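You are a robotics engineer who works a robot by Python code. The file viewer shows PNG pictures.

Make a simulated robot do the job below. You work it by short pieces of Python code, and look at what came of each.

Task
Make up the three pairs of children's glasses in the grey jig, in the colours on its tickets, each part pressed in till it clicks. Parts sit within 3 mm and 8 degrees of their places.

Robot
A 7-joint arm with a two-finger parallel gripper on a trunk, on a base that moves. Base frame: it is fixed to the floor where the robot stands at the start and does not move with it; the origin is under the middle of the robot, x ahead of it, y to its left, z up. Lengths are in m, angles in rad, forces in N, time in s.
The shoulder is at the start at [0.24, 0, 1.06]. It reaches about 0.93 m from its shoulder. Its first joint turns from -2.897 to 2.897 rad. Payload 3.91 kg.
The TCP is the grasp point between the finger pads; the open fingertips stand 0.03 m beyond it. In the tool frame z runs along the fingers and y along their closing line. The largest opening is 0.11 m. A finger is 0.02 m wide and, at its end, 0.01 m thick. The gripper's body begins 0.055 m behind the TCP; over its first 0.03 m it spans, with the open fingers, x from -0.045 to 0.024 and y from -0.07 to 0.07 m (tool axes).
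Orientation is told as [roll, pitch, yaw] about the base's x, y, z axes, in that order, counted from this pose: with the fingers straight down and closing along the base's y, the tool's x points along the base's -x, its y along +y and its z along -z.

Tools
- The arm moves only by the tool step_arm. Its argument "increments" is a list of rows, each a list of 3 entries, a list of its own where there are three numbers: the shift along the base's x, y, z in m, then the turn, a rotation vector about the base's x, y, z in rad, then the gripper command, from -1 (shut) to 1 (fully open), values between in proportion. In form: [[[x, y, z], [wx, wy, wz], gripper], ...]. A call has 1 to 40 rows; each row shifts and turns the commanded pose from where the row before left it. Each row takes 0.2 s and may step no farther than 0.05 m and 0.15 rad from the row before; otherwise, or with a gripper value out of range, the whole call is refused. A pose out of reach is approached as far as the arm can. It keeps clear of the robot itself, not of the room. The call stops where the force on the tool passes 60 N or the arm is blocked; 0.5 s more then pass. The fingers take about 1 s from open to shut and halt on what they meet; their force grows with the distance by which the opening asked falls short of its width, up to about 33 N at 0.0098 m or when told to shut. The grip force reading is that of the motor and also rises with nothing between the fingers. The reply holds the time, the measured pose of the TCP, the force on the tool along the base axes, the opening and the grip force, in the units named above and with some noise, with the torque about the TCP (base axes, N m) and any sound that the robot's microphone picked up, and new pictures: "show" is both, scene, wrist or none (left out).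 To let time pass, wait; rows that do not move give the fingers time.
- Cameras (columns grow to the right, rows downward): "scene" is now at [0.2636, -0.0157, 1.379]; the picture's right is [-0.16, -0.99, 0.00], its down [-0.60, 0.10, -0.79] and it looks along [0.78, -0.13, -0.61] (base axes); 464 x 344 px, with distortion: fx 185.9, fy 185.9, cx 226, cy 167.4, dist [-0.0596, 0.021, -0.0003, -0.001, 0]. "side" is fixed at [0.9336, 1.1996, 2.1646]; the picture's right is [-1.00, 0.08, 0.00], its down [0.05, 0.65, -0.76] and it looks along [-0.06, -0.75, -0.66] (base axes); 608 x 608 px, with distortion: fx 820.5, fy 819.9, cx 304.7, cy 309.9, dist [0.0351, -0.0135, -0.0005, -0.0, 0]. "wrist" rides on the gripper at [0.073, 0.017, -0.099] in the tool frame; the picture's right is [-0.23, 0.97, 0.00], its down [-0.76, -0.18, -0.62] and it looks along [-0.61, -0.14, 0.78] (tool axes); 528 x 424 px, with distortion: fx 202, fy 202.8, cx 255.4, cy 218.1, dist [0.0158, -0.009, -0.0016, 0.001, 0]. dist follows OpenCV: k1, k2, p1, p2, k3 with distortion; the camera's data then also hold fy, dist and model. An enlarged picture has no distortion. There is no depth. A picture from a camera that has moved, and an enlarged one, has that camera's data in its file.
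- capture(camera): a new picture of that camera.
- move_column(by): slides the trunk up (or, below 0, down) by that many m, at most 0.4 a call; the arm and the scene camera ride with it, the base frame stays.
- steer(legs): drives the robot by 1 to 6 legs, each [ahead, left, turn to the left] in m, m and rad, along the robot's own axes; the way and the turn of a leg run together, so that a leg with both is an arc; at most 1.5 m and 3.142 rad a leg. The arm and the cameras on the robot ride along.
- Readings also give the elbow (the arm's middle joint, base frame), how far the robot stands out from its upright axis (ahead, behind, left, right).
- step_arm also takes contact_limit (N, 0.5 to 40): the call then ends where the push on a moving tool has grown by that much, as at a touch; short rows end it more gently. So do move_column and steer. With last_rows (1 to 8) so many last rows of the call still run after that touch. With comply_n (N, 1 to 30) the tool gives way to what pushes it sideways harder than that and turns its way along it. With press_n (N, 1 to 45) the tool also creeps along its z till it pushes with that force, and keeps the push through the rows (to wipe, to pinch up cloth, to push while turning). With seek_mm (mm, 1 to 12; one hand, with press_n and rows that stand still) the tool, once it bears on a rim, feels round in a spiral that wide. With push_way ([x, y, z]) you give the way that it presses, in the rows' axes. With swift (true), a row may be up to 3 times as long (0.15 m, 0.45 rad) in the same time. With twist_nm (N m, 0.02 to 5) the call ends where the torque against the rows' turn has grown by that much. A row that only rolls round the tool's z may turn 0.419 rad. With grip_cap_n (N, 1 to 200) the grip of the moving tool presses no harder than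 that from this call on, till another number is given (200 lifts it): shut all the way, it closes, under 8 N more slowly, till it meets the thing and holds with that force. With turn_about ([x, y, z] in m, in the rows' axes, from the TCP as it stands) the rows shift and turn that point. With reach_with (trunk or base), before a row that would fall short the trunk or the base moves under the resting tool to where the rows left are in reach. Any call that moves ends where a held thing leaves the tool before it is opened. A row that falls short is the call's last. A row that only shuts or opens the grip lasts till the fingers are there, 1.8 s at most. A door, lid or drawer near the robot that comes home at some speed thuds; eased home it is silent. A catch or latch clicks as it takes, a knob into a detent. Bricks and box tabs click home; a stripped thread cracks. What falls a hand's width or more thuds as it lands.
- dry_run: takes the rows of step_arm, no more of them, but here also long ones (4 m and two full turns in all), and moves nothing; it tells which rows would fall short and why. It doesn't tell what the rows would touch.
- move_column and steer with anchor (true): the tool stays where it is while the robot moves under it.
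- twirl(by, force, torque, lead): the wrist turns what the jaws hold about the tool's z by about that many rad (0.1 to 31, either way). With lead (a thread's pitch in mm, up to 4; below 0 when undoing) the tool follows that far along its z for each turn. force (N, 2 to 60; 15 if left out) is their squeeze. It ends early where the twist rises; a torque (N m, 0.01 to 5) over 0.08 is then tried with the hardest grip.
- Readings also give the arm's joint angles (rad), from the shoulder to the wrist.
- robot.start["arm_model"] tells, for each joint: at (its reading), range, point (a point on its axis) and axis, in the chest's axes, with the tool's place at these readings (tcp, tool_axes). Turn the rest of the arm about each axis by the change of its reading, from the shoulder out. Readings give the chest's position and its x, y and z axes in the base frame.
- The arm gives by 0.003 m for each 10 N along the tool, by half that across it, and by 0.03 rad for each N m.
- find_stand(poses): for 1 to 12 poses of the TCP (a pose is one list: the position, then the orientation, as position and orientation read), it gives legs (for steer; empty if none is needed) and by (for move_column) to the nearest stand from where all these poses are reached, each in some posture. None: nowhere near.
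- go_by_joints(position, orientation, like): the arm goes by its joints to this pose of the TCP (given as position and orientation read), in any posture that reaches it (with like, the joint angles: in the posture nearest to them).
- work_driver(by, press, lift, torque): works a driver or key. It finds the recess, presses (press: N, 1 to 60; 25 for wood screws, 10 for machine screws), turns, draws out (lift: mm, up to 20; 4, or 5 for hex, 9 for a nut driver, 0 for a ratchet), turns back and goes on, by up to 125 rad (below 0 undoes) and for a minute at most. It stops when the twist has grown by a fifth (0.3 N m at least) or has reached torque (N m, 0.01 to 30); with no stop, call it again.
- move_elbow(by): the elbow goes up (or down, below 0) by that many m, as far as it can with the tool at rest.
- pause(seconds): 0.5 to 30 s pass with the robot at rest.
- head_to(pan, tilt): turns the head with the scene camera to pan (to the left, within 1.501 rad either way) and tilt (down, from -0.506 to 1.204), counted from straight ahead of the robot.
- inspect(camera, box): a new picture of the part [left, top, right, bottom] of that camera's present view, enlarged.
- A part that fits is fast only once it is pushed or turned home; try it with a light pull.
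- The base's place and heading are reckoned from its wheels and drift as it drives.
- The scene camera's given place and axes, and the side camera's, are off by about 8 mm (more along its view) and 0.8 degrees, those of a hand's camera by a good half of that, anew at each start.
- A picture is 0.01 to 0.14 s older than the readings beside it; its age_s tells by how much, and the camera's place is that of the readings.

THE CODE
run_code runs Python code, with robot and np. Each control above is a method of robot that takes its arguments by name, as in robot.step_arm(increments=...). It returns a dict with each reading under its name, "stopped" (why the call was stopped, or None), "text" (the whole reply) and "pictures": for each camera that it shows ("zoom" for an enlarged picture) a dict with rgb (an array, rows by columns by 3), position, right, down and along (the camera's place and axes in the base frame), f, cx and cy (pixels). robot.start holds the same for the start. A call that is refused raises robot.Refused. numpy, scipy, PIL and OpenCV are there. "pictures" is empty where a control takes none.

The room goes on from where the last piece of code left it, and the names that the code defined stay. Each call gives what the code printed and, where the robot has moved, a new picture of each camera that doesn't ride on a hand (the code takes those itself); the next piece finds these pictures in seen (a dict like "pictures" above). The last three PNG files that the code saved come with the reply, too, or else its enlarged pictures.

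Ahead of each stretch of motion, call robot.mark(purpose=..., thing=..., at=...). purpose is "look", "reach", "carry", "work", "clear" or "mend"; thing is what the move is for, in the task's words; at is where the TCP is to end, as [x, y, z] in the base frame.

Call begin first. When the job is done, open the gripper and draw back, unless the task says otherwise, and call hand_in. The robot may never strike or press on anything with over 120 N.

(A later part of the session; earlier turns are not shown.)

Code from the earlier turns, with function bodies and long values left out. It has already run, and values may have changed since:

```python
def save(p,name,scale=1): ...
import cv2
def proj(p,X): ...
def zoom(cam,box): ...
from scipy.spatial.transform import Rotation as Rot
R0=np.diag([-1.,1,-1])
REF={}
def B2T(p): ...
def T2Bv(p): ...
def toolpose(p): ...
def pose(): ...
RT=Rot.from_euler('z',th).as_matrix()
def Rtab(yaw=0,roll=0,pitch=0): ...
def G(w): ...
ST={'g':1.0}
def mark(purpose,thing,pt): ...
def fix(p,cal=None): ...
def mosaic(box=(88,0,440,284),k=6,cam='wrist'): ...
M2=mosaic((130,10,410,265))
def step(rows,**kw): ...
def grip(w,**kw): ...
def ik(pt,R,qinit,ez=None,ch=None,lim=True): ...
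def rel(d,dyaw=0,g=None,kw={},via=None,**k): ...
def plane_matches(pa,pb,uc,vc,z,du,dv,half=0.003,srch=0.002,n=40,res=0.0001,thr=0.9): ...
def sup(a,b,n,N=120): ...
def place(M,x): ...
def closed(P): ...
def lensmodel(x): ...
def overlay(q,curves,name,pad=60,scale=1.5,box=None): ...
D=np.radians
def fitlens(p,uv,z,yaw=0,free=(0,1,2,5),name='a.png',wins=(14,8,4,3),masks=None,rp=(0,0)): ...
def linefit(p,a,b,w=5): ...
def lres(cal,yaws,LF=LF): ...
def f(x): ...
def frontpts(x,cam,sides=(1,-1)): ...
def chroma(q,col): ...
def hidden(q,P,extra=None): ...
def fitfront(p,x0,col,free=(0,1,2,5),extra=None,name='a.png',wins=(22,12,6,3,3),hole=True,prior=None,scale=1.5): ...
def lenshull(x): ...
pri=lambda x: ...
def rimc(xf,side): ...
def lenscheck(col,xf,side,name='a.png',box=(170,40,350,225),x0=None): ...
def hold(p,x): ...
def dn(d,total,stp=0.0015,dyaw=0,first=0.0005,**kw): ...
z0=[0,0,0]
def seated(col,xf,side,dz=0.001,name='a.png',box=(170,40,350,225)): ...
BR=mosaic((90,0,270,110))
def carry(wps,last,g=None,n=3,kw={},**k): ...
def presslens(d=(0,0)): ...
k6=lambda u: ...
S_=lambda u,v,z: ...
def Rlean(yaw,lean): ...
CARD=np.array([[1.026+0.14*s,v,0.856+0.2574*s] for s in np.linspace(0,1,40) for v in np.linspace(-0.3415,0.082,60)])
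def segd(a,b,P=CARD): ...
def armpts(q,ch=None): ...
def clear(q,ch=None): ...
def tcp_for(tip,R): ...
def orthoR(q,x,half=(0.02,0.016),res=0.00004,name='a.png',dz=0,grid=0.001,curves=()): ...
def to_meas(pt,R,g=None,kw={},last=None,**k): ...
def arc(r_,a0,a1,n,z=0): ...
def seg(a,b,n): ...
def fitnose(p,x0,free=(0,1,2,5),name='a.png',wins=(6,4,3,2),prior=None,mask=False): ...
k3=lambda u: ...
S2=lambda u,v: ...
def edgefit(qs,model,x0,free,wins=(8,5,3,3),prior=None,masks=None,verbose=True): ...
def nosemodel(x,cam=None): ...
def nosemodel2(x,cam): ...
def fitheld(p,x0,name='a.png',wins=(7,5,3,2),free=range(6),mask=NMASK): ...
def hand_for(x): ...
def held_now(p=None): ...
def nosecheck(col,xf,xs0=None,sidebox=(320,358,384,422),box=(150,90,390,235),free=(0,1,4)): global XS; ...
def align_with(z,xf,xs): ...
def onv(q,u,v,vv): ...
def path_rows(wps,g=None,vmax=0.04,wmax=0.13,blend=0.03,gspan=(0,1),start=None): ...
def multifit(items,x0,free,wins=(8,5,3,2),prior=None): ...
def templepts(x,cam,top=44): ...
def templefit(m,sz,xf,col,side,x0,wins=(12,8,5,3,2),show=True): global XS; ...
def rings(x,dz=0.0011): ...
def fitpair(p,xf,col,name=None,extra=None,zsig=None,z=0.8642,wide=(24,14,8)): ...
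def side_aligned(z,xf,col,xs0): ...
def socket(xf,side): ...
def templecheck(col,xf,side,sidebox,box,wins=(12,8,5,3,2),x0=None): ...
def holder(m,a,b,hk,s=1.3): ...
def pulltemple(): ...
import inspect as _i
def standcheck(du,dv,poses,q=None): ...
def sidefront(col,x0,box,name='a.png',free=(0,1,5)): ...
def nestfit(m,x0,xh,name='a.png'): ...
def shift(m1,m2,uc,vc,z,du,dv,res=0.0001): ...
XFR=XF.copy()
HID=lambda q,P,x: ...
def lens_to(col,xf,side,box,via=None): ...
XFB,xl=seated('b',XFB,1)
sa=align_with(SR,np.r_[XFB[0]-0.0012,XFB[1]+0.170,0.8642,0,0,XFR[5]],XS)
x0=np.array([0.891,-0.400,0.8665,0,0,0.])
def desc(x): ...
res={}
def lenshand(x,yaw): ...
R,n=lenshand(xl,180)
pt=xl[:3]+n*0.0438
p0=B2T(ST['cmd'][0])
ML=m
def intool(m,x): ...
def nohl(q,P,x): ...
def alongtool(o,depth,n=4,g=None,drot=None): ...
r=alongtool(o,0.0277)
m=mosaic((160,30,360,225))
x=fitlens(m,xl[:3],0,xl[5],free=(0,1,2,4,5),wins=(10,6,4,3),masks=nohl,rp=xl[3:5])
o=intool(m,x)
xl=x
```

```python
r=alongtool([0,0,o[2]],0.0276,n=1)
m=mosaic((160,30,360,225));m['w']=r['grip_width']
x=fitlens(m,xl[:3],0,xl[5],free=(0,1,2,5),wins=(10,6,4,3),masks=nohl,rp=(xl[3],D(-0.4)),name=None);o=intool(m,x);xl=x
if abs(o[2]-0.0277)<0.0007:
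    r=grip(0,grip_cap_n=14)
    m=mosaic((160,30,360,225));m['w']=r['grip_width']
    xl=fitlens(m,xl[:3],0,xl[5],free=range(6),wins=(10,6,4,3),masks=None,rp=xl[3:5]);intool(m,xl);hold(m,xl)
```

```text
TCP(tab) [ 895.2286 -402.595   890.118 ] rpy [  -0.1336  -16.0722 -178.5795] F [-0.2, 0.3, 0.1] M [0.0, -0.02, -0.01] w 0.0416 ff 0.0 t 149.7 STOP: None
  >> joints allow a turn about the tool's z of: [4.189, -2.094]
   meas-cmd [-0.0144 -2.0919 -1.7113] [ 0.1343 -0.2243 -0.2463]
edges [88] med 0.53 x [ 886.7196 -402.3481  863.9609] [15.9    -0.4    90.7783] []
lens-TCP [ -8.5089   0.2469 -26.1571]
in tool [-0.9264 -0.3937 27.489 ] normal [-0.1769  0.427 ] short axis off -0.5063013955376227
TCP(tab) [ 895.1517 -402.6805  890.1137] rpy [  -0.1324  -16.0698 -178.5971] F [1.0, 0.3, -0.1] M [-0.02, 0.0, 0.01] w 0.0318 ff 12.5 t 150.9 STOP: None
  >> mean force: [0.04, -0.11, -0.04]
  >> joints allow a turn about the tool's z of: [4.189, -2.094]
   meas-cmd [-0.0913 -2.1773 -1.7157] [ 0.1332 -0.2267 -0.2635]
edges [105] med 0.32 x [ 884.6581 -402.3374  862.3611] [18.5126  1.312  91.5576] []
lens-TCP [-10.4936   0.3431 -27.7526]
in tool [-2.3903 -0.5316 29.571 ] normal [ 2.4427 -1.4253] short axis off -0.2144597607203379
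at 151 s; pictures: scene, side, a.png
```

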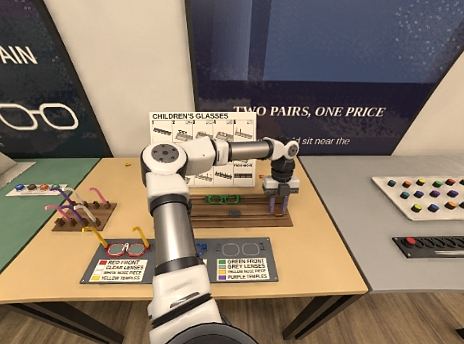

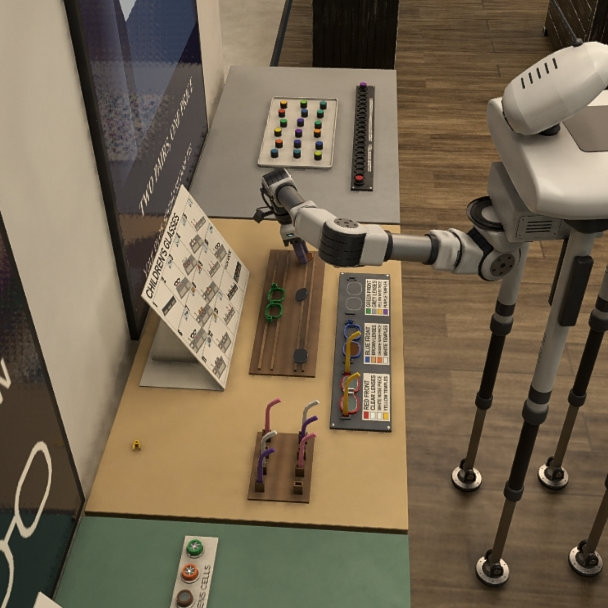

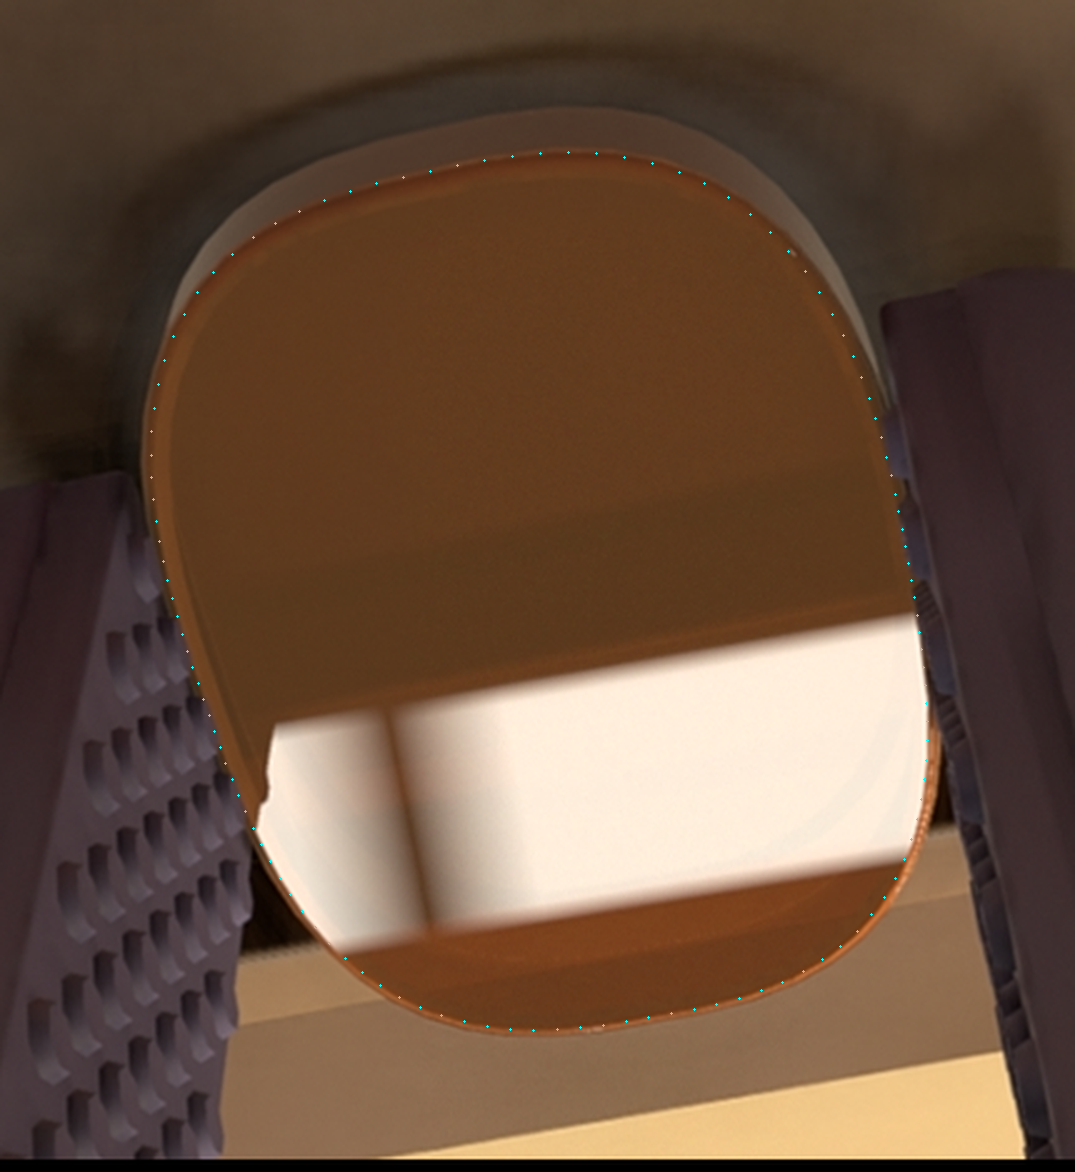

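```python
ST['lin']=(np.array([-0.0005,0,0.0271]),Rtab(D(90)).T@RT)
c=rimc(XFB,-1);mark('carry','brown lens',np.r_[c[:2],0.894])
p0=B2T(ST['cmd'][0]);pt,R=hand_for(np.r_[c[:2],0.8748,0,0,XFB[5]])
XFB,xl,d,dy=lens_to('b',XFB,-1,(170,70,350,265),via=[(p0+n*0.028,ST['cmd'][1]),(pt+[0.012,-0.025,0.02],R)])
intool_=R.T@(T2Bv(xl[:3])-pose()[0]);print(intool_*1000)
```

```text
TCP(tab) [ 749.0497 -123.5905  900.1714] rpy [-0.2121  0.2303 90.7428] F [0.0, -0.7, 0.2] M [0.01, 0.0, -0.01] w 0.0317 ff 12.9 t 155.0 STOP: None
  >> joints allow a turn about the tool's z of: [2.443, -3.491]
   meas-cmd [-0.7502 -0.2517 -1.7286] [-0.228  -0.2145  0.2638]
edges [99] med 0.47 x [ 749.1423 -122.2912  872.501 ] [1.6569 0.5936 0.0704] []
lens-TCP [  0.0926   1.2993 -27.6704]
edges [78] med 0.25 x [750.2317 -93.8252 862.7178] [0.     0.     0.6019] []
rim-lens [ 1.4024 -1.3323 -9.7832] dyaw 0.5314839065943886
[-1.2985 -0.1034 27.6704]
at 155 s; pictures: scene, side, a.png
```

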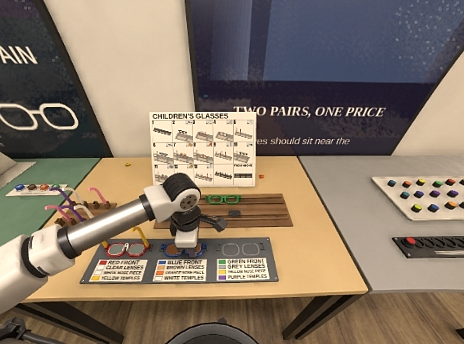

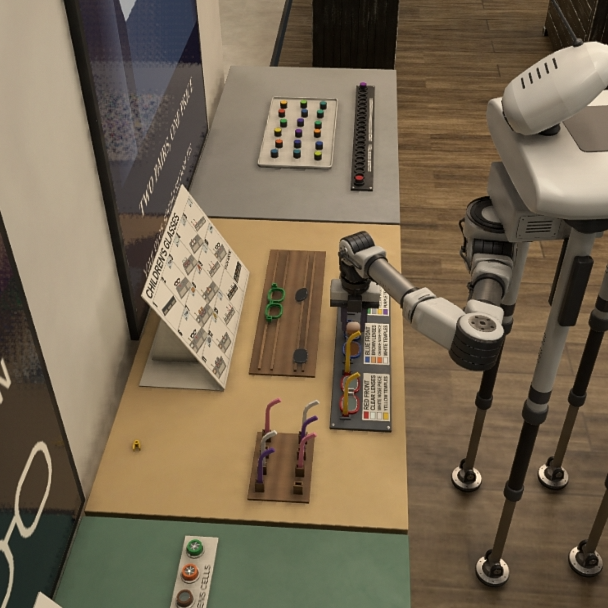

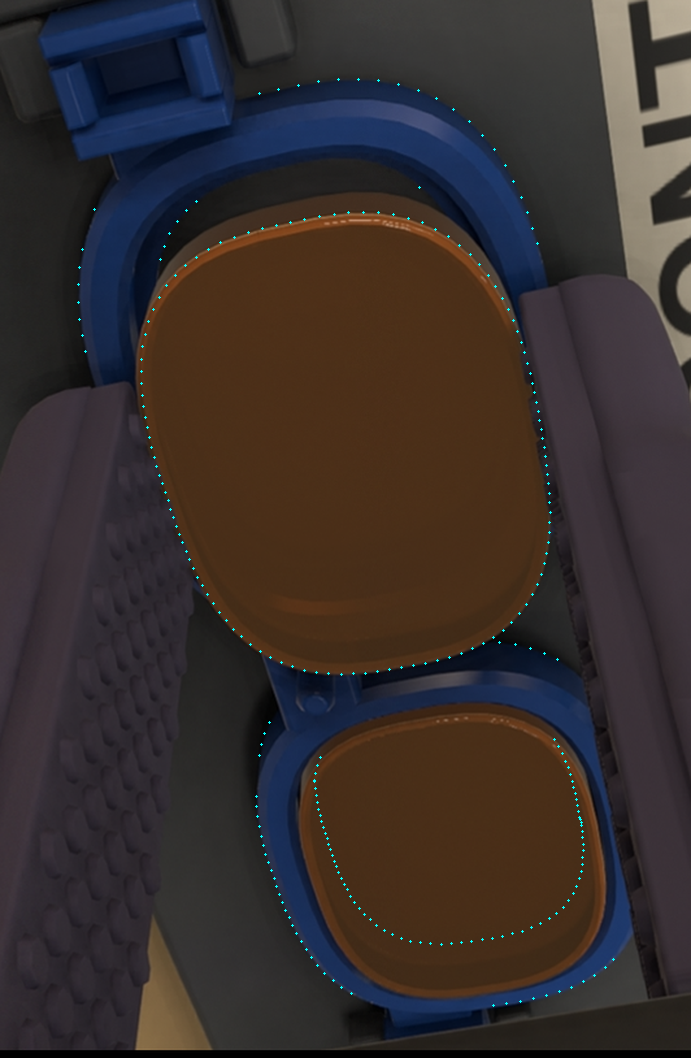

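```python
m=mosaic((170,70,350,265));m['w']=ST['r']['grip_width'];q=fix(m)
t,R=toolpose(m)
for dep in(0.0265,0.0271):
    x0=np.r_[B2T(t+R@np.array([-0.0013+(0.0277-dep)*0.57,0,dep])),0,0,D(0.5)]
    x=fitlens(m,x0[:3],0,x0[5],free=range(6),wins=(3,3,2),name='a.png');intool(m,x)
xl=x
```

```text
edges [87] med 0.2 x [ 749.1167 -123.0732  874.0018] [0.1913 0.439  0.4492] []
lens-TCP [  0.067    0.5173 -26.1696]
in tool [-0.6215  0.0231 26.1674] normal [ 0.4238 -0.6501] short axis off -0.2917837887664229
edges [87] med 0.21 x [ 749.1149 -123.0925  874.0367] [0.1633 0.4813 0.413 ] []
lens-TCP [  0.0652   0.498  -26.1347]
in tool [-0.6021  0.0251 26.1325] normal [ 0.3963 -0.6924] short axis off -0.32788534506749767
at 155 s; pictures: a.png
```

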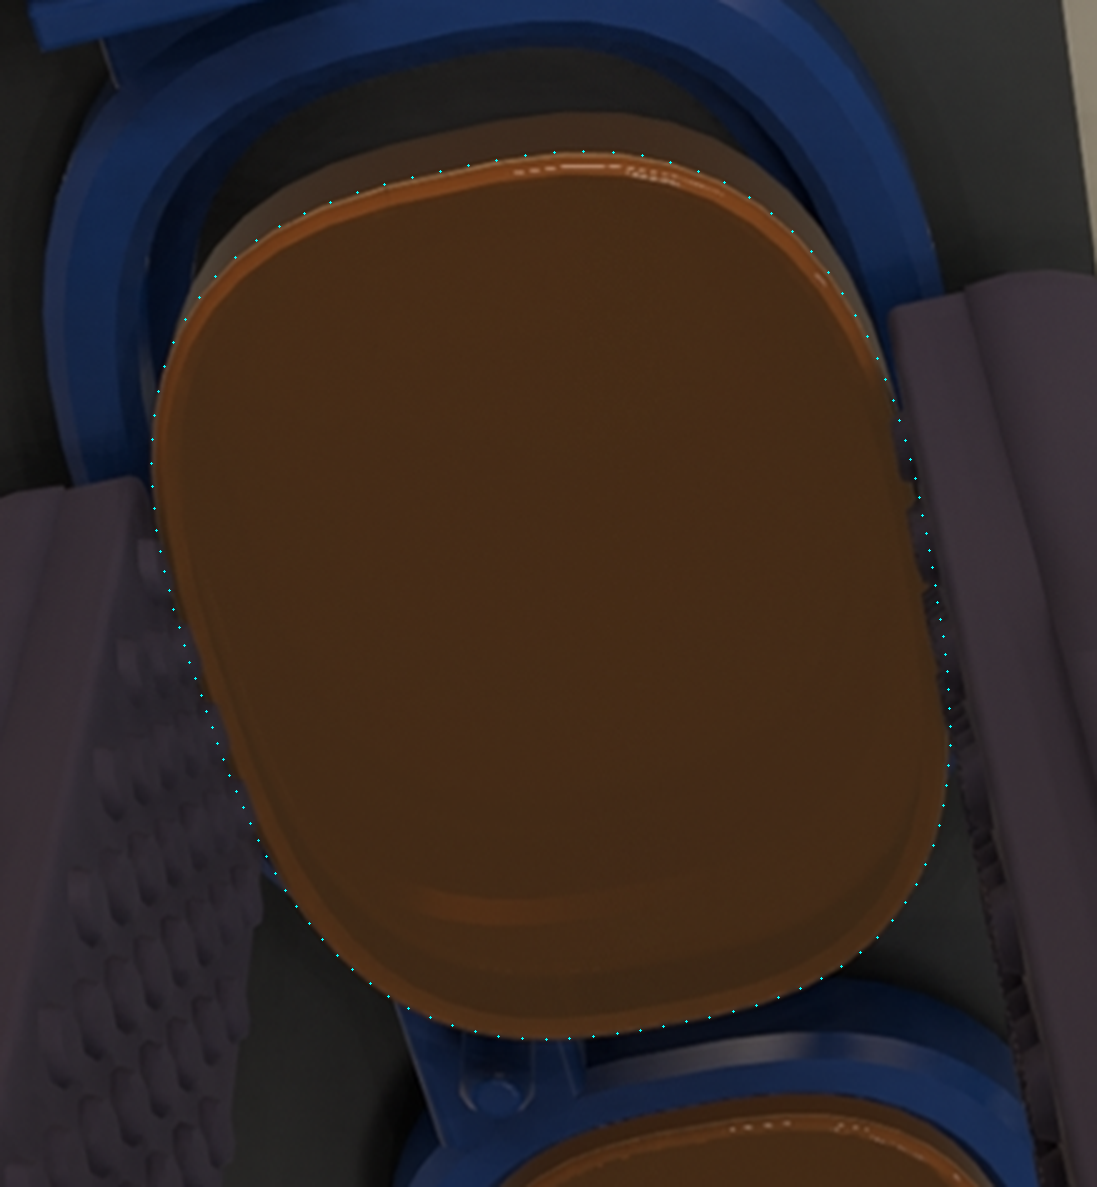

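```python
hold(m,xl)
def frontone(m,xf,col,xl,name='a.png'):
    """front whose left lens is in: outer edges, the left lens's ring, the right hole"""
    q=fix(m);cam=B2T(q['position']);x=np.array(xf,float);ex=lenshull(xl);K=frontpts(x,cam)[2]&np.r_[np.ones(100,bool),np.zeros(100,bool),np.ones(200,bool)]
    inpic=lambda P:(lambda uv:(uv>20).all(1)&(uv[:,0]<q['rgb'].shape[1]-20)&(uv[:,1]<q['rgb'].shape[0]-25))(proj(q,T2Bv(P)))
    it=(chroma(q,col),lambda x:frontpts(x,cam)[:2],lambda P:K&~hidden(q,P,ex)&inpic(P))
    x=multifit([it],x,[0,1],wins=(16,8));x=multifit([it],x,[0,1,2,5],wins=(5,3,2),prior=lambda x:[(x[2]-0.864)/0.001])
    P=frontpts(x,cam)[0]
    if name: overlay(q,[P[it[2](P)],lensmodel(xl)[0]],name,scale=1.6)
    d=rimc(x,-1)-xl[:3];dy=(np.degrees(x[5]-xl[5])+90)%180-90;print('rim-lens',d*1000,'dyaw',dy);return x,d,dy
x0=XFB.copy();x0[2]=0.864
XFB,d,dy=frontone(m,x0,'b',xl)
```

```text
edges [79] med 1.15 x [750.0038 -94.2503 864.    ] [0.     0.     0.6019] []
edges [76] med 0.24 x [750.2291 -93.8342 862.7282] [0.     0.     0.6032] []
rim-lens [  1.4278  -0.5401 -11.3086] dyaw 0.19024951192102435
at 155 s; pictures: a.png
```

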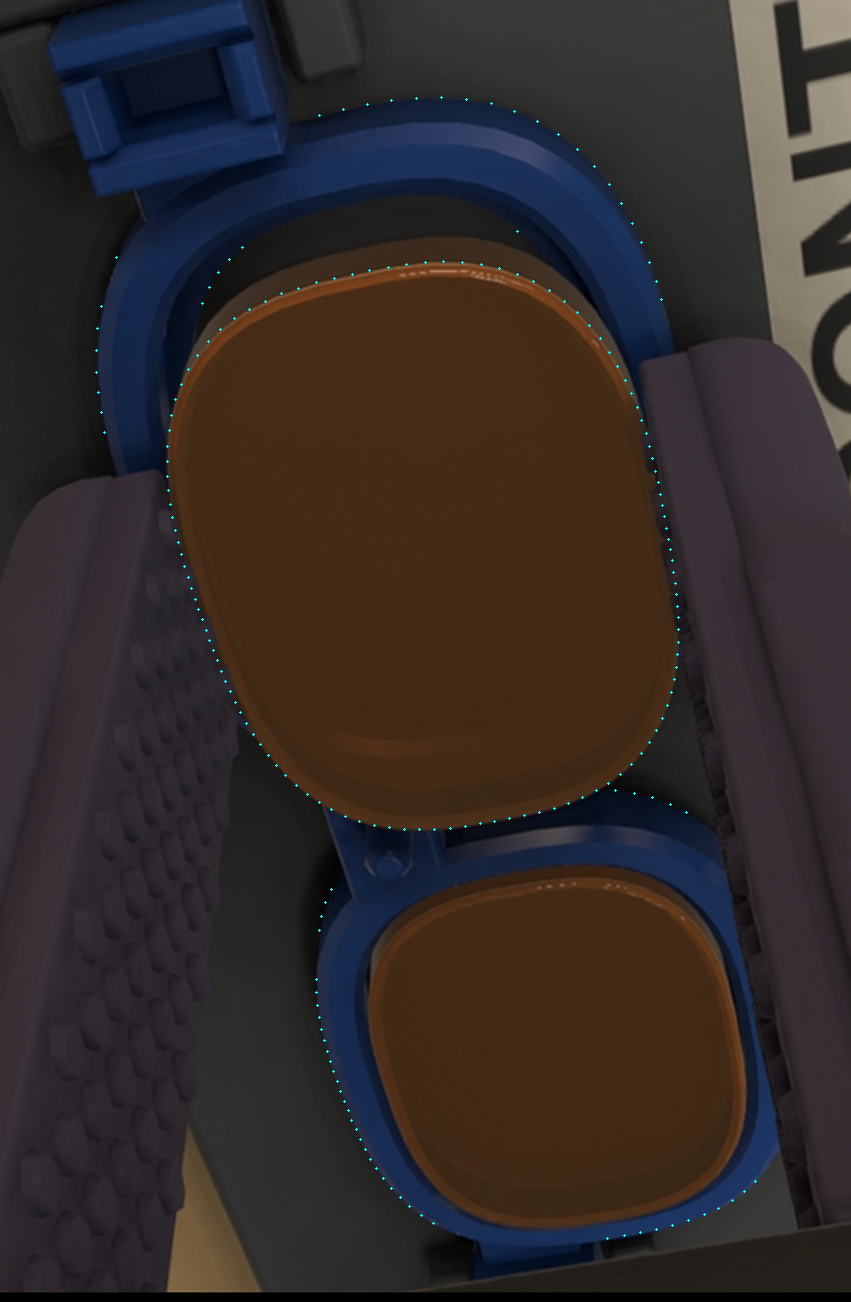

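```python
def rcheck(col,xf,name='a.png'):
    m=mosaic((170,70,350,265));m['w']=ST['r']['grip_width'];x0=held_now(m)
    xl=fitlens(m,x0[:3],0,x0[5],free=range(6),wins=(3,3,2),name=None,rp=x0[3:5]);xf,d,dy=frontone(m,xf,col,xl,name);return xf,xl,d,dy
r=dn(d[:2],0.0045,stp=.0018,first=.0012)
XFB,xl,d,dy=rcheck('b',XFB)
```

```text
TCP(tab) [ 750.9249 -123.9853  897.1981] rpy [-0.2121  0.2092 90.7479] F [0.1, -0.7, 0.2] M [-0.03, -0.03, -0.01] w 0.0317 ff 12.4 t 155.8 STOP: None
  >> joints allow a turn about the tool's z of: [2.443, -3.665]
   meas-cmd [-0.3029 -0.1064 -0.2019] [-0.2069 -0.2143  0.2689]
edges [85] med 0.21 x [ 750.9954 -123.4606  871.0378] [0.2063 0.4821 0.4316] []
lens-TCP [  0.0706   0.5247 -26.1604]
edges [72] med 0.7 x [750.6681 -92.852  862.7282] [0.     0.     0.6032] []
edges [69] med 0.25 x [750.557  -93.071  863.3288] [0.     0.     0.5439] []
rim-lens [-0.1556  0.5909 -7.7089] dyaw 0.11234582934548598
at 156 s; pictures: scene, side, a.png
```

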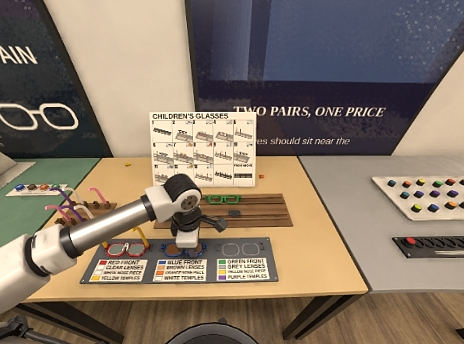

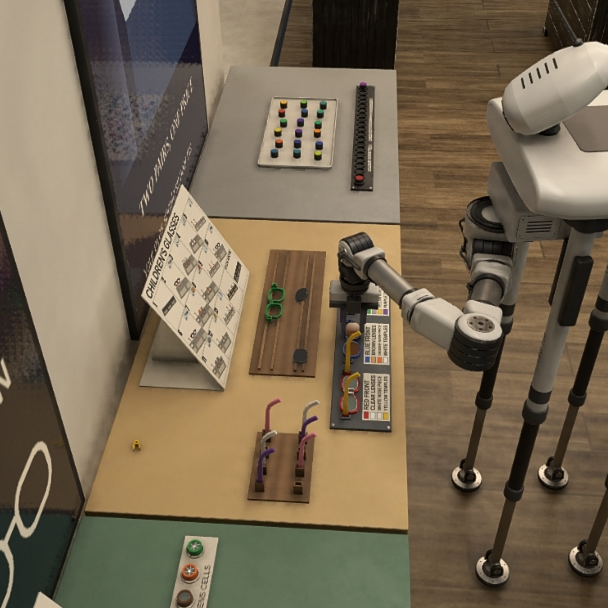

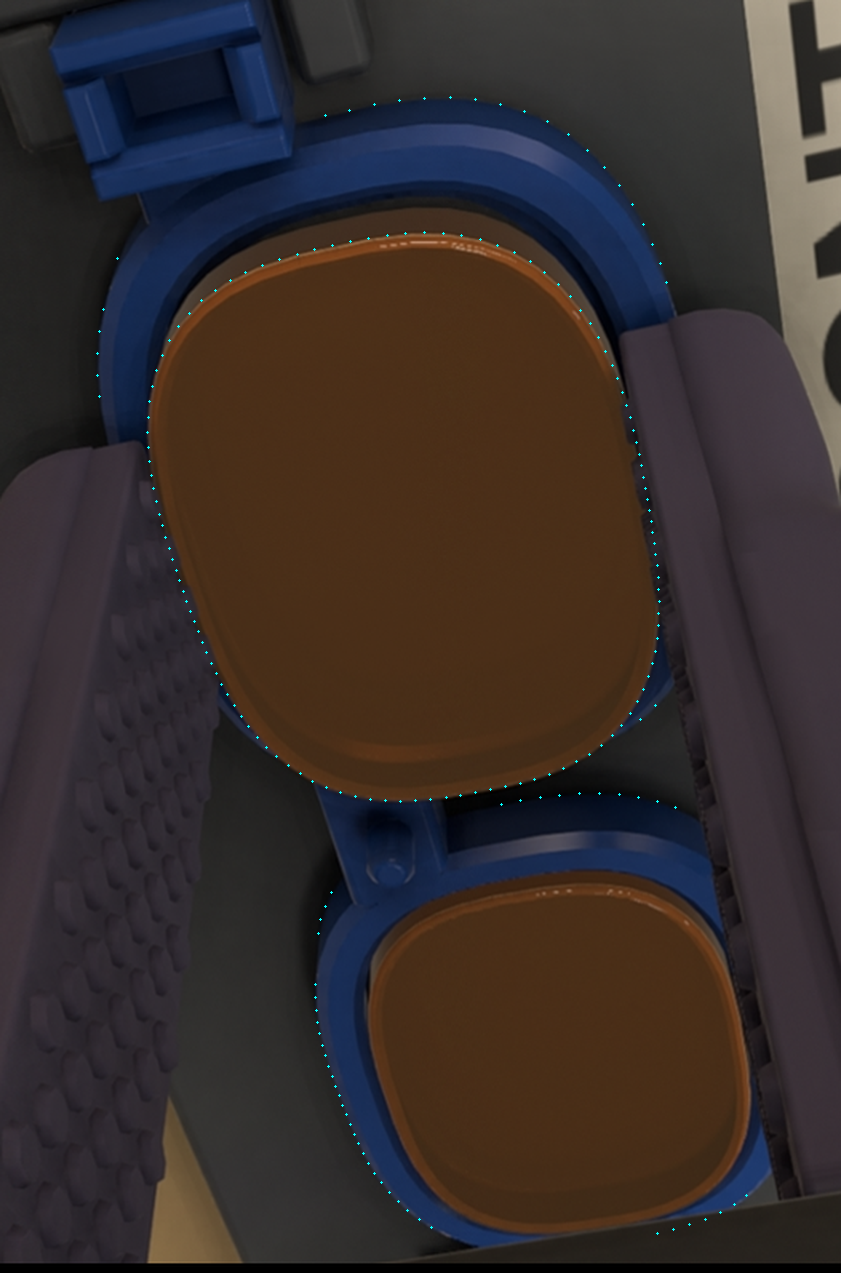

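```python
r=dn([-0.0001,0.0004],0.0065,stp=.0015,first=.0008,contact_limit=4)
XFB,xl,d,dy=rcheck('b',XFB)
```

```text
TCP(tab) [ 750.6773 -125.1205  894.6588] rpy [-0.2523  0.171  90.6546] F [-0.2, 0.0, 0.8] M [0.02, 0.02, 0.0] w 0.0317 ff 12.7 t 157.3 STOP: stopped in row 5: the force on the tool changed by as much as was asked; the commanded pose now lies on the row's line, as far along as the tool got
  >> joints allow a turn about the tool's z of: [2.443, -3.665]
  >> stopped in row 5: the force on the tool changed by as much as was asked; the commanded pose now lies on the row's line, as far along as the tool got
   meas-cmd [0. 0. 0.] [0. 0. 0.]
edges [85] med 0.21 x [ 750.7418 -124.6685  868.6728] [0.0445 0.4453 0.2932] []
lens-TCP [  0.0646   0.452  -25.986 ]
edges [68] med 1.14 x [750.2649 -94.1735 863.3288] [0.     0.     0.5439] []
edges [69] med 0.23 x [750.0647 -94.5417 864.3489] [0.     0.     0.5799] []
rim-lens [-0.3755  0.3283 -4.3239] dyaw 0.2867372259819092
at 157 s; pictures: scene, side, a.png
```

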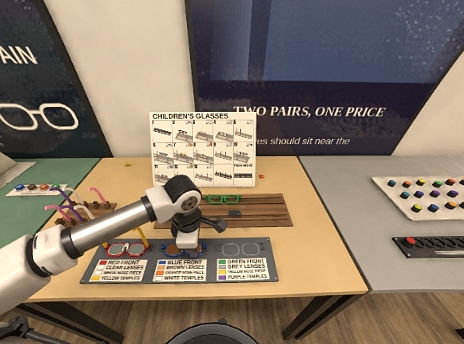

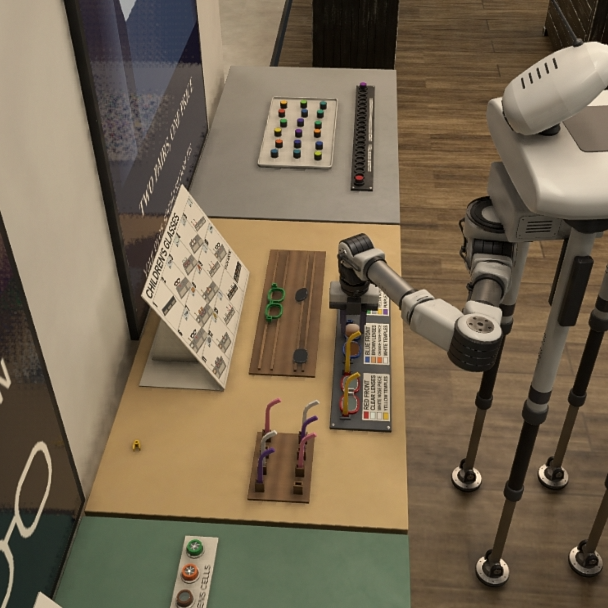

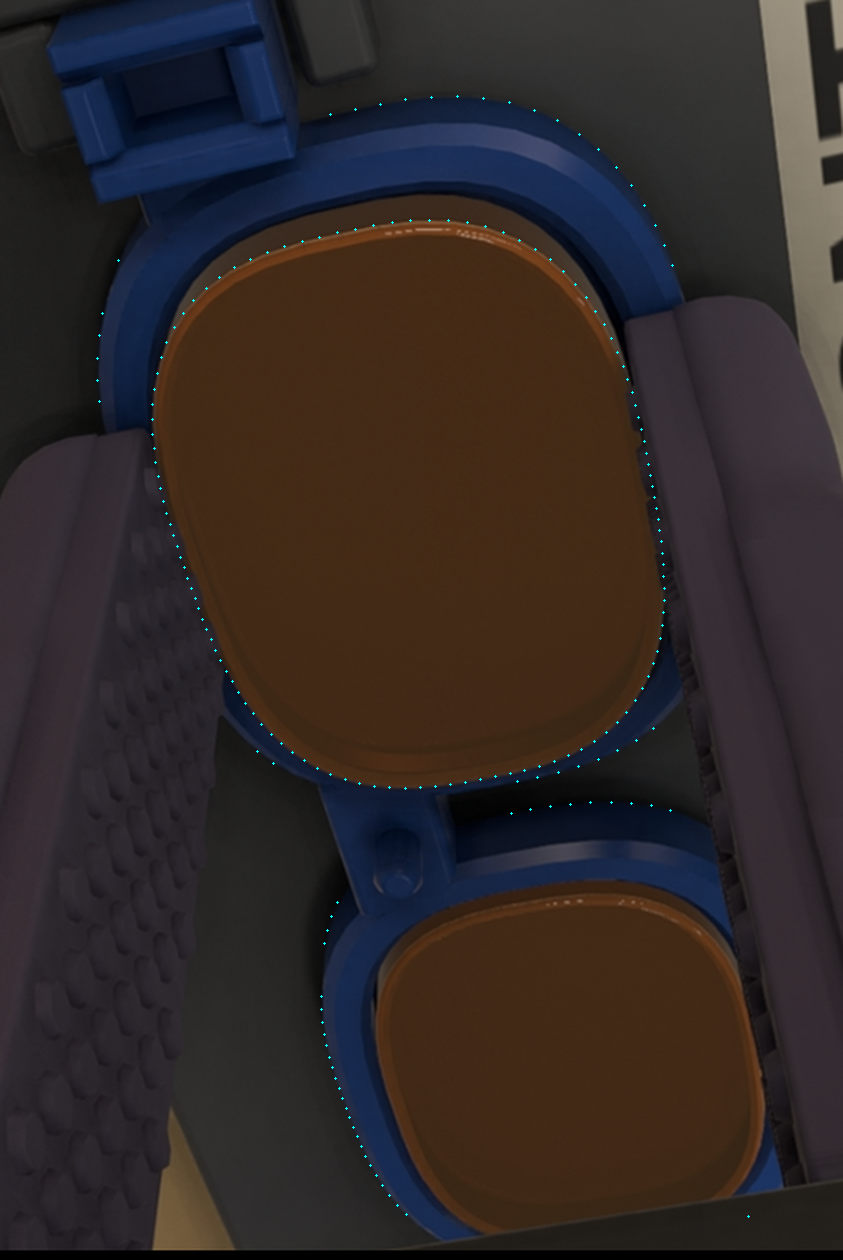

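```python
mark('work','brown lens',np.r_[rimc(XFB,-1)[:2],0.895])
r=grip(0.037,grip_cap_n=200)
m=mosaic((170,70,350,265));m['w']=r['grip_width'];c=rimc(XFB,-1)
x=fitlens(m,c+[0,0,0.002],0,XFB[5],free=range(6),wins=(10,6,4,3,2),masks=HID);print((x[:3]-c)*1000)
```

```text
TCP(tab) [ 751.4419 -125.5274  893.9336] rpy [-0.1118  0.1572 90.2968] F [-0.1, 0.6, -0.1] M [0.02, 0.0, 0.01] w 0.0367 ff 0.0 t 158.2 STOP: None
  >> mean force: [0.39, -0.13, 0.44]
  >> joints allow a turn about the tool's z of: [2.443, -3.665]
   meas-cmd [ 0.7646 -0.4069 -0.7252] [ 0.0126  0.1406 -0.3581]
edges [98] med 0.15 x [ 751.6406 -124.6437  865.4386] [ 0.1325 -0.2688  0.5839] []
lens-TCP [  0.1987   0.8837 -28.495 ]
[ 1.2743 -0.3035  1.0897]
at 158 s; pictures: scene, side, a.png
```

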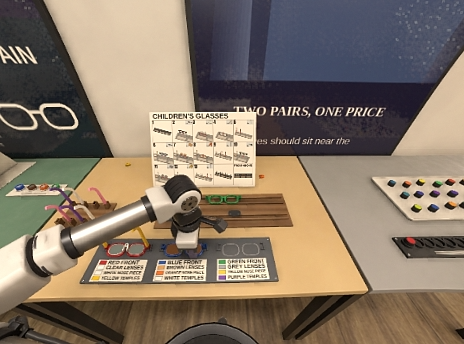

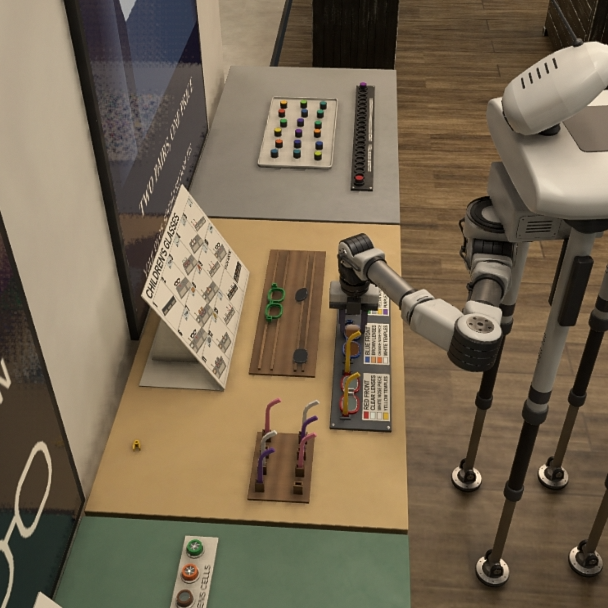

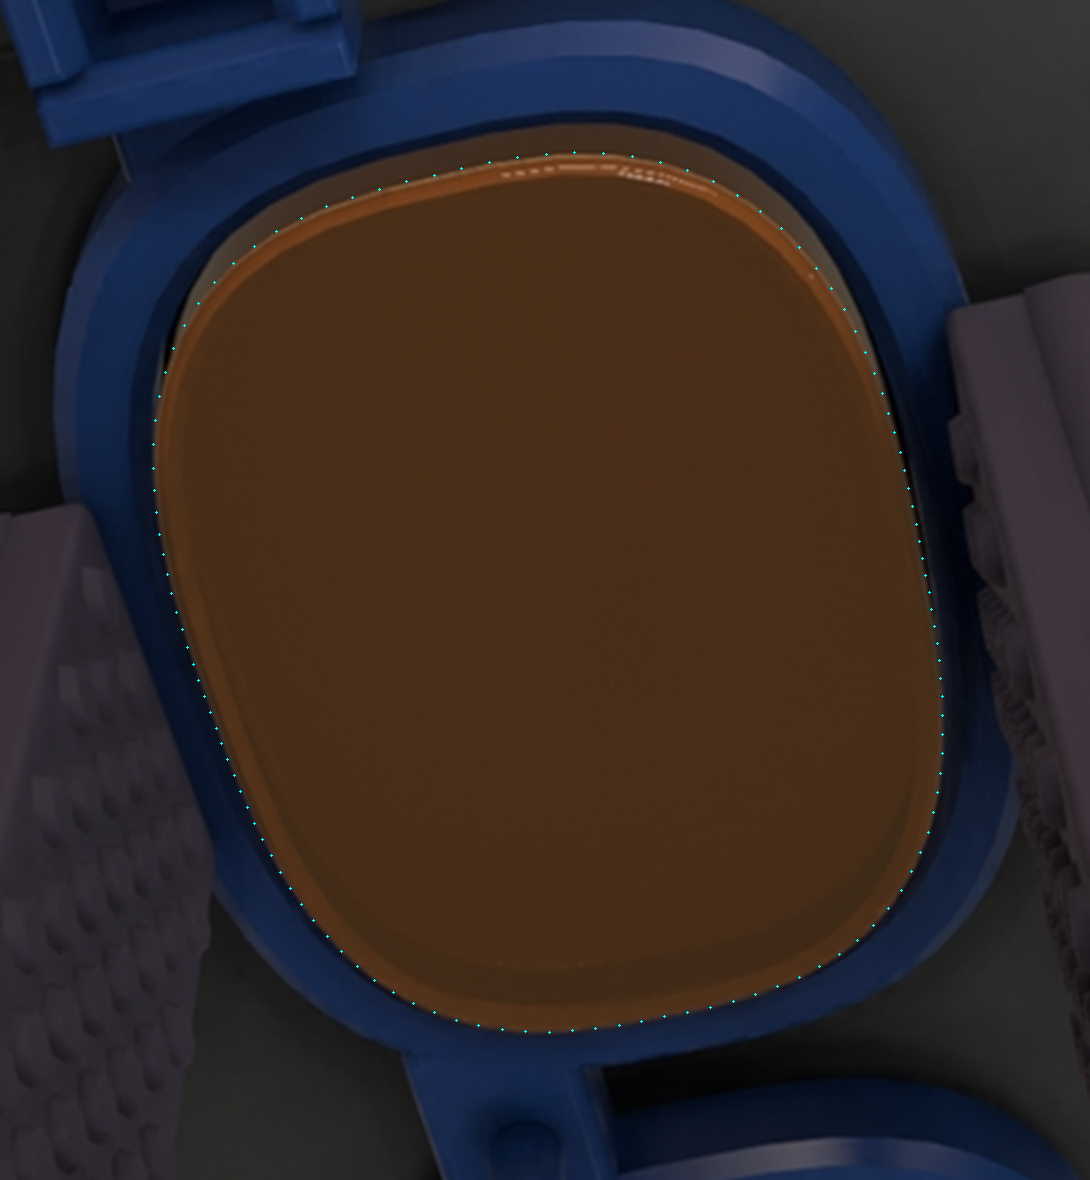

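```python
step([[[0,0,0.004],z0,G(0.037)],[T2Bv([0,0.0008,0.003]).tolist(),z0,G(0.037)],[z0,z0,G(0.003)]])
r=step([[[0,0,-0.0022],z0,G(0.003)]]*8,contact_limit=20)
m=mosaic((170,70,350,265));m['w']=r['grip_width'];XFB=fitpair(m,XFB,'b',name='a.png')
```

```text
TCP(tab) [ 750.6151 -124.4755  901.6001] rpy [-0.2246  0.2107 90.2526] F [0.0, 0.5, -0.5] M [0.03, 0.01, -0.02] w 0.0035 ff 0.1 t 159.5 STOP: None
  >> joints allow a turn about the tool's z of: [2.443, -3.491]
   meas-cmd [-0.0622 -0.155  -0.0587] [-0.0399  0.0273 -0.402 ]
TCP(tab) [ 750.3075 -124.0252  895.3949] rpy [-0.1985  0.1297 90.3466] F [-0.8, 0.2, 3.7] M [0.03, -0.02, 0.02] w 0.0036 ff 0.2 t 161.5 STOP: stopped in row 7: the force on the tool changed by as much as was asked; the commanded pose now lies on the row's line, as far along as the tool got
  >> joints allow a turn about the tool's z of: [2.443, -3.665]
  >> heard: snap
  >> stopped in row 7: the force on the tool changed by as much as was asked; the commanded pose now lies on the row's line, as far along as the tool got
   meas-cmd [0. 0. 0.] [0. 0. 0.]
edges [38] med 0.23 x [749.8045 -94.3525 864.2   ] [0.     0.     0.5799] []
edges [38] med 0.15 x [749.5227 -94.3499 864.2   ] [0.     0.     1.0201] []
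edges [38, 23] med 0.32 x [749.5826 -94.3794 864.2576] [0.     0.     0.9024] []
at 162 s; pictures: scene, side, a.png
```

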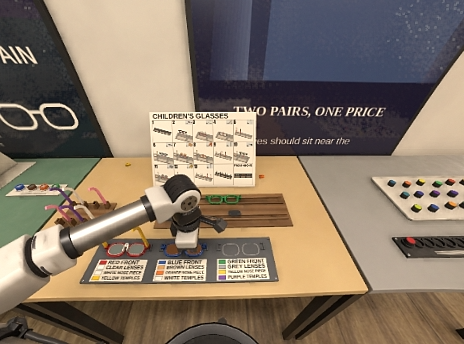

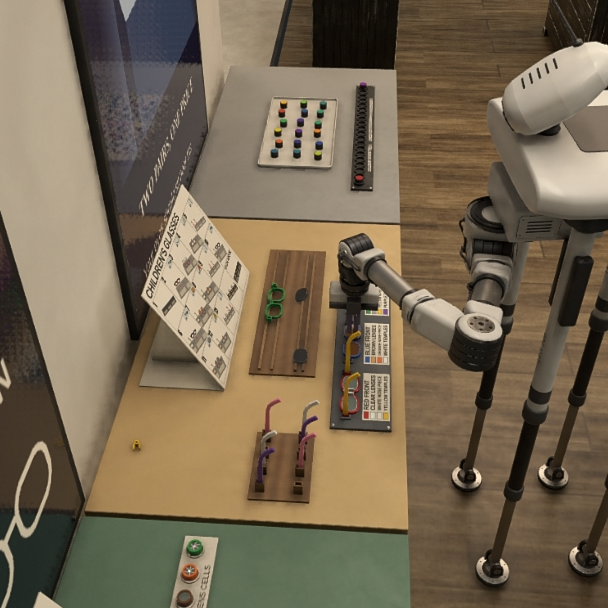

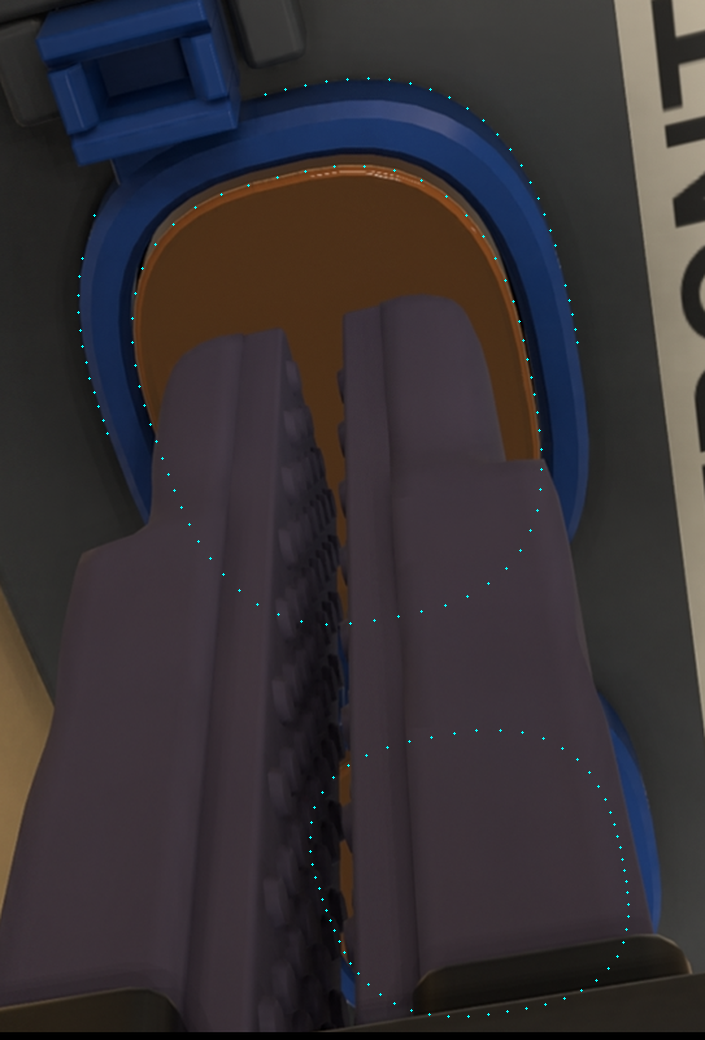

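```python
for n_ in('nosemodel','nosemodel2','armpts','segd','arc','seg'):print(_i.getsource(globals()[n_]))
print(CARD.min(0),CARD.max(0),B2T(CARD[0]),B2T(CARD[-1]))
zs=zoom('scene',[225,150,302,207]);save(zs,'a.png',2.5)
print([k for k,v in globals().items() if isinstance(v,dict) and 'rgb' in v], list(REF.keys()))
```

```text
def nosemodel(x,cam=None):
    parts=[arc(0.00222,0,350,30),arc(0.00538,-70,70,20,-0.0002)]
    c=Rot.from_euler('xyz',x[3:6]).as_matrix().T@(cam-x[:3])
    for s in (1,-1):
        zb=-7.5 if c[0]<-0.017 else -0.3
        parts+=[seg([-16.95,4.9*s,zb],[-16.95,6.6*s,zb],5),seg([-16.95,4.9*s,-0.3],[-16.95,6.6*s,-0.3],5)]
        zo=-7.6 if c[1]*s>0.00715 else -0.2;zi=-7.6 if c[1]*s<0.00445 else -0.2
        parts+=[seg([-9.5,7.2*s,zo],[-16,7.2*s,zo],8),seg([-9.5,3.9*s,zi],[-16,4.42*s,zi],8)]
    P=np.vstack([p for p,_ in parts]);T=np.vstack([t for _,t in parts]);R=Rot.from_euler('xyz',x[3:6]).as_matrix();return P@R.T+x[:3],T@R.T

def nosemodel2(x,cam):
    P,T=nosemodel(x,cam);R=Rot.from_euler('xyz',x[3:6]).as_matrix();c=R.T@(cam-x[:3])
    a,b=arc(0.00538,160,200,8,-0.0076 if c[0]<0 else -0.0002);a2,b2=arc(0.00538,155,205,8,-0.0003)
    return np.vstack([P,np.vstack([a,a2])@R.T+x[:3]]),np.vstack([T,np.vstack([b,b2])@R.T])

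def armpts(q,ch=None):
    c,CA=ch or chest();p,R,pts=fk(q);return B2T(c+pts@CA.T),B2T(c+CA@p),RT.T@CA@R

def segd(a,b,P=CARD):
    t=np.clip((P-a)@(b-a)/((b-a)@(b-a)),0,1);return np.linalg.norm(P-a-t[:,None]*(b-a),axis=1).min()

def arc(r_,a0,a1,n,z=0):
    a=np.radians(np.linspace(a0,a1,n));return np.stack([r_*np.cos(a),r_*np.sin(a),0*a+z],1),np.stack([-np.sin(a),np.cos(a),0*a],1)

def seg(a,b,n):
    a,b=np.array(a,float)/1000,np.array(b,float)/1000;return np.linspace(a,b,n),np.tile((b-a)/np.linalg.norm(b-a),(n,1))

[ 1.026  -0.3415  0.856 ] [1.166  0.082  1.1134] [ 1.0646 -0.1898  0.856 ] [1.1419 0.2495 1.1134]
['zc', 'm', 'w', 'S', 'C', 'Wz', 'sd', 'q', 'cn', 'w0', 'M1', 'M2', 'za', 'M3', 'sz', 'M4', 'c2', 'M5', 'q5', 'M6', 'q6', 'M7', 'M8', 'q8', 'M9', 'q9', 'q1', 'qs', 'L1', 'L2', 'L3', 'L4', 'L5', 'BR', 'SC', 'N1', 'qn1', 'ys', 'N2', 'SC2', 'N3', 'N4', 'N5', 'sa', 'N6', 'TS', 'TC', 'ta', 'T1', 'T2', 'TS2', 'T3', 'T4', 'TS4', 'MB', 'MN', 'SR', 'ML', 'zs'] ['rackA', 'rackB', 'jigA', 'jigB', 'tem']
at 162 s; pictures: a.png
```

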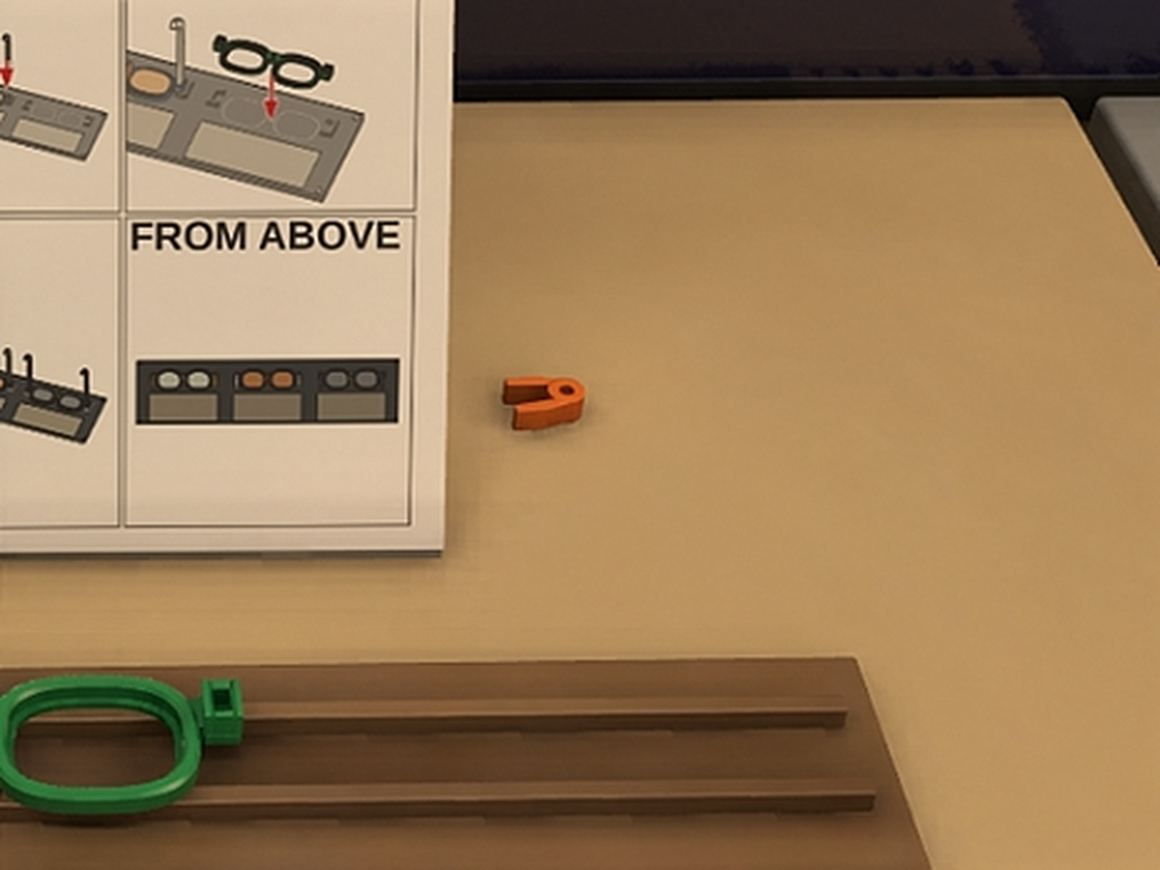

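```python
def temples_of(xf):
    o=[]
    for s in(1,-1):
        b=socket(xf,s);o+=[b+[0,0,z] for z in np.linspace(0,0.095,12)]+[b+[-0.033*t,0,0.095+0.03*t] for t in np.linspace(0,1,6)]
    return np.array(o)
STAND=np.vstack([np.array([[u-0.033*max(0,(z-0.96)/0.033),v,z] for z in np.linspace(0.88,0.993,14)]) for u,vs in((0.8405,(0.299,0.257,0.215)),(0.9165,(0.342,0.300,0.216))) for v in vs])
OBS={'card':CARD,'red':temples_of(XFR),'stand':STAND}
def boxd(P,lo,hi): return np.linalg.norm(np.maximum(np.maximum(np.array(lo)-P,P-np.array(hi)),0),axis=1).min()
def pathcheck(rows,obs=None,w=0.04,verbose=True):
    """least distances of hand, camera and arm axes from the obstacles along the rows"""
    obs=obs or OBS;p,R=ST['cmd'];q=np.array(ST['r']['joint angles']);out={k:{} for k in obs};emax=0
    for i,(d,w_,g) in enumerate(rows):
        p=p+np.array(d);R=Rot.from_rotvec(w_).as_matrix()@R;q,e,_=ik(B2T(p),R,q);emax=max(emax,e);pts,t,Rt=armpts(q)
        for k,P in obs.items():
            L=(P-B2T(p))@(RT.T@R)
            ds=dict(fing=boxd(L,[-0.011,-w/2-0.018,-0.055],[0.011,w/2+0.018,0.03]),body=min(boxd(L,[-0.026,-0.072,-0.12],[0.026,0.072,-0.055]),boxd(L,[-0.047,-0.025,-0.12],[0,0.025,-0.055])),
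                    cam=np.linalg.norm(L-[0.085,0.02,-0.115],axis=1).min()-0.035,wrist=segd(pts[5],t-Rt[:,2]*0.12,P)-0.06,fore=segd(pts[4],pts[5],P)-0.055,elb=segd(pts[3],pts[4],P)-0.07,upper=segd(pts[1],pts[3],P)-0.07)
            for a,b in ds.items():
                if b<out[k].get(a,(9,0))[0]: out[k][a]=(round(float(b),3),i)
    if verbose:
        for k in out: print(k,{a:b for a,b in out[k].items() if b[0]<0.06})
        print('rows',len(rows),'ik err',round(emax,2),'q end',np.round(np.degrees(q)))
def nosehand(xn,lean,back=0.016,below=0.0031):
    R=Rlean(np.degrees(xn[5])+180,lean);tip=place(np.array([[-back,0,-below]]),xn)[0];return tcp_for(tip,R),R
XO=np.array([1.087,-0.386,0.860,0,0,D(-83)])
pt,R=nosehand(XO,22);zt=B2T(R[:,2]);hov=pt-zt*0.030
p0=B2T(ST['cmd'][0])
WP=[(p0+[0.004,-0.01,0.03],ST['cmd'][1]),([0.95,-0.40,0.94],R),(hov-zt*0.012,R),(hov,R),(pt,R)]
rows=path_rows([(T2Bv(a),b) for a,b in WP],G(0.03),start=ST['cmd'],blend=0.06);pathcheck(rows,w=0.03);print(pt,hov)
print(robot.dry_run(increments=rows)['text'])
```

```text
card {'fing': (0.03, 15), 'body': (0.017, 15), 'wrist': (0.025, 15), 'fore': (0.059, 15)}
red {}
stand {}
rows 16 ik err 0.0 q end [ 10.  98. 106.  43.  88. 102.  42.]
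[ 1.0864 -0.3813  0.8847] [ 1.0878 -0.3924  0.9125]
every row is in reach
at 162 s; pictures: scene, side
```

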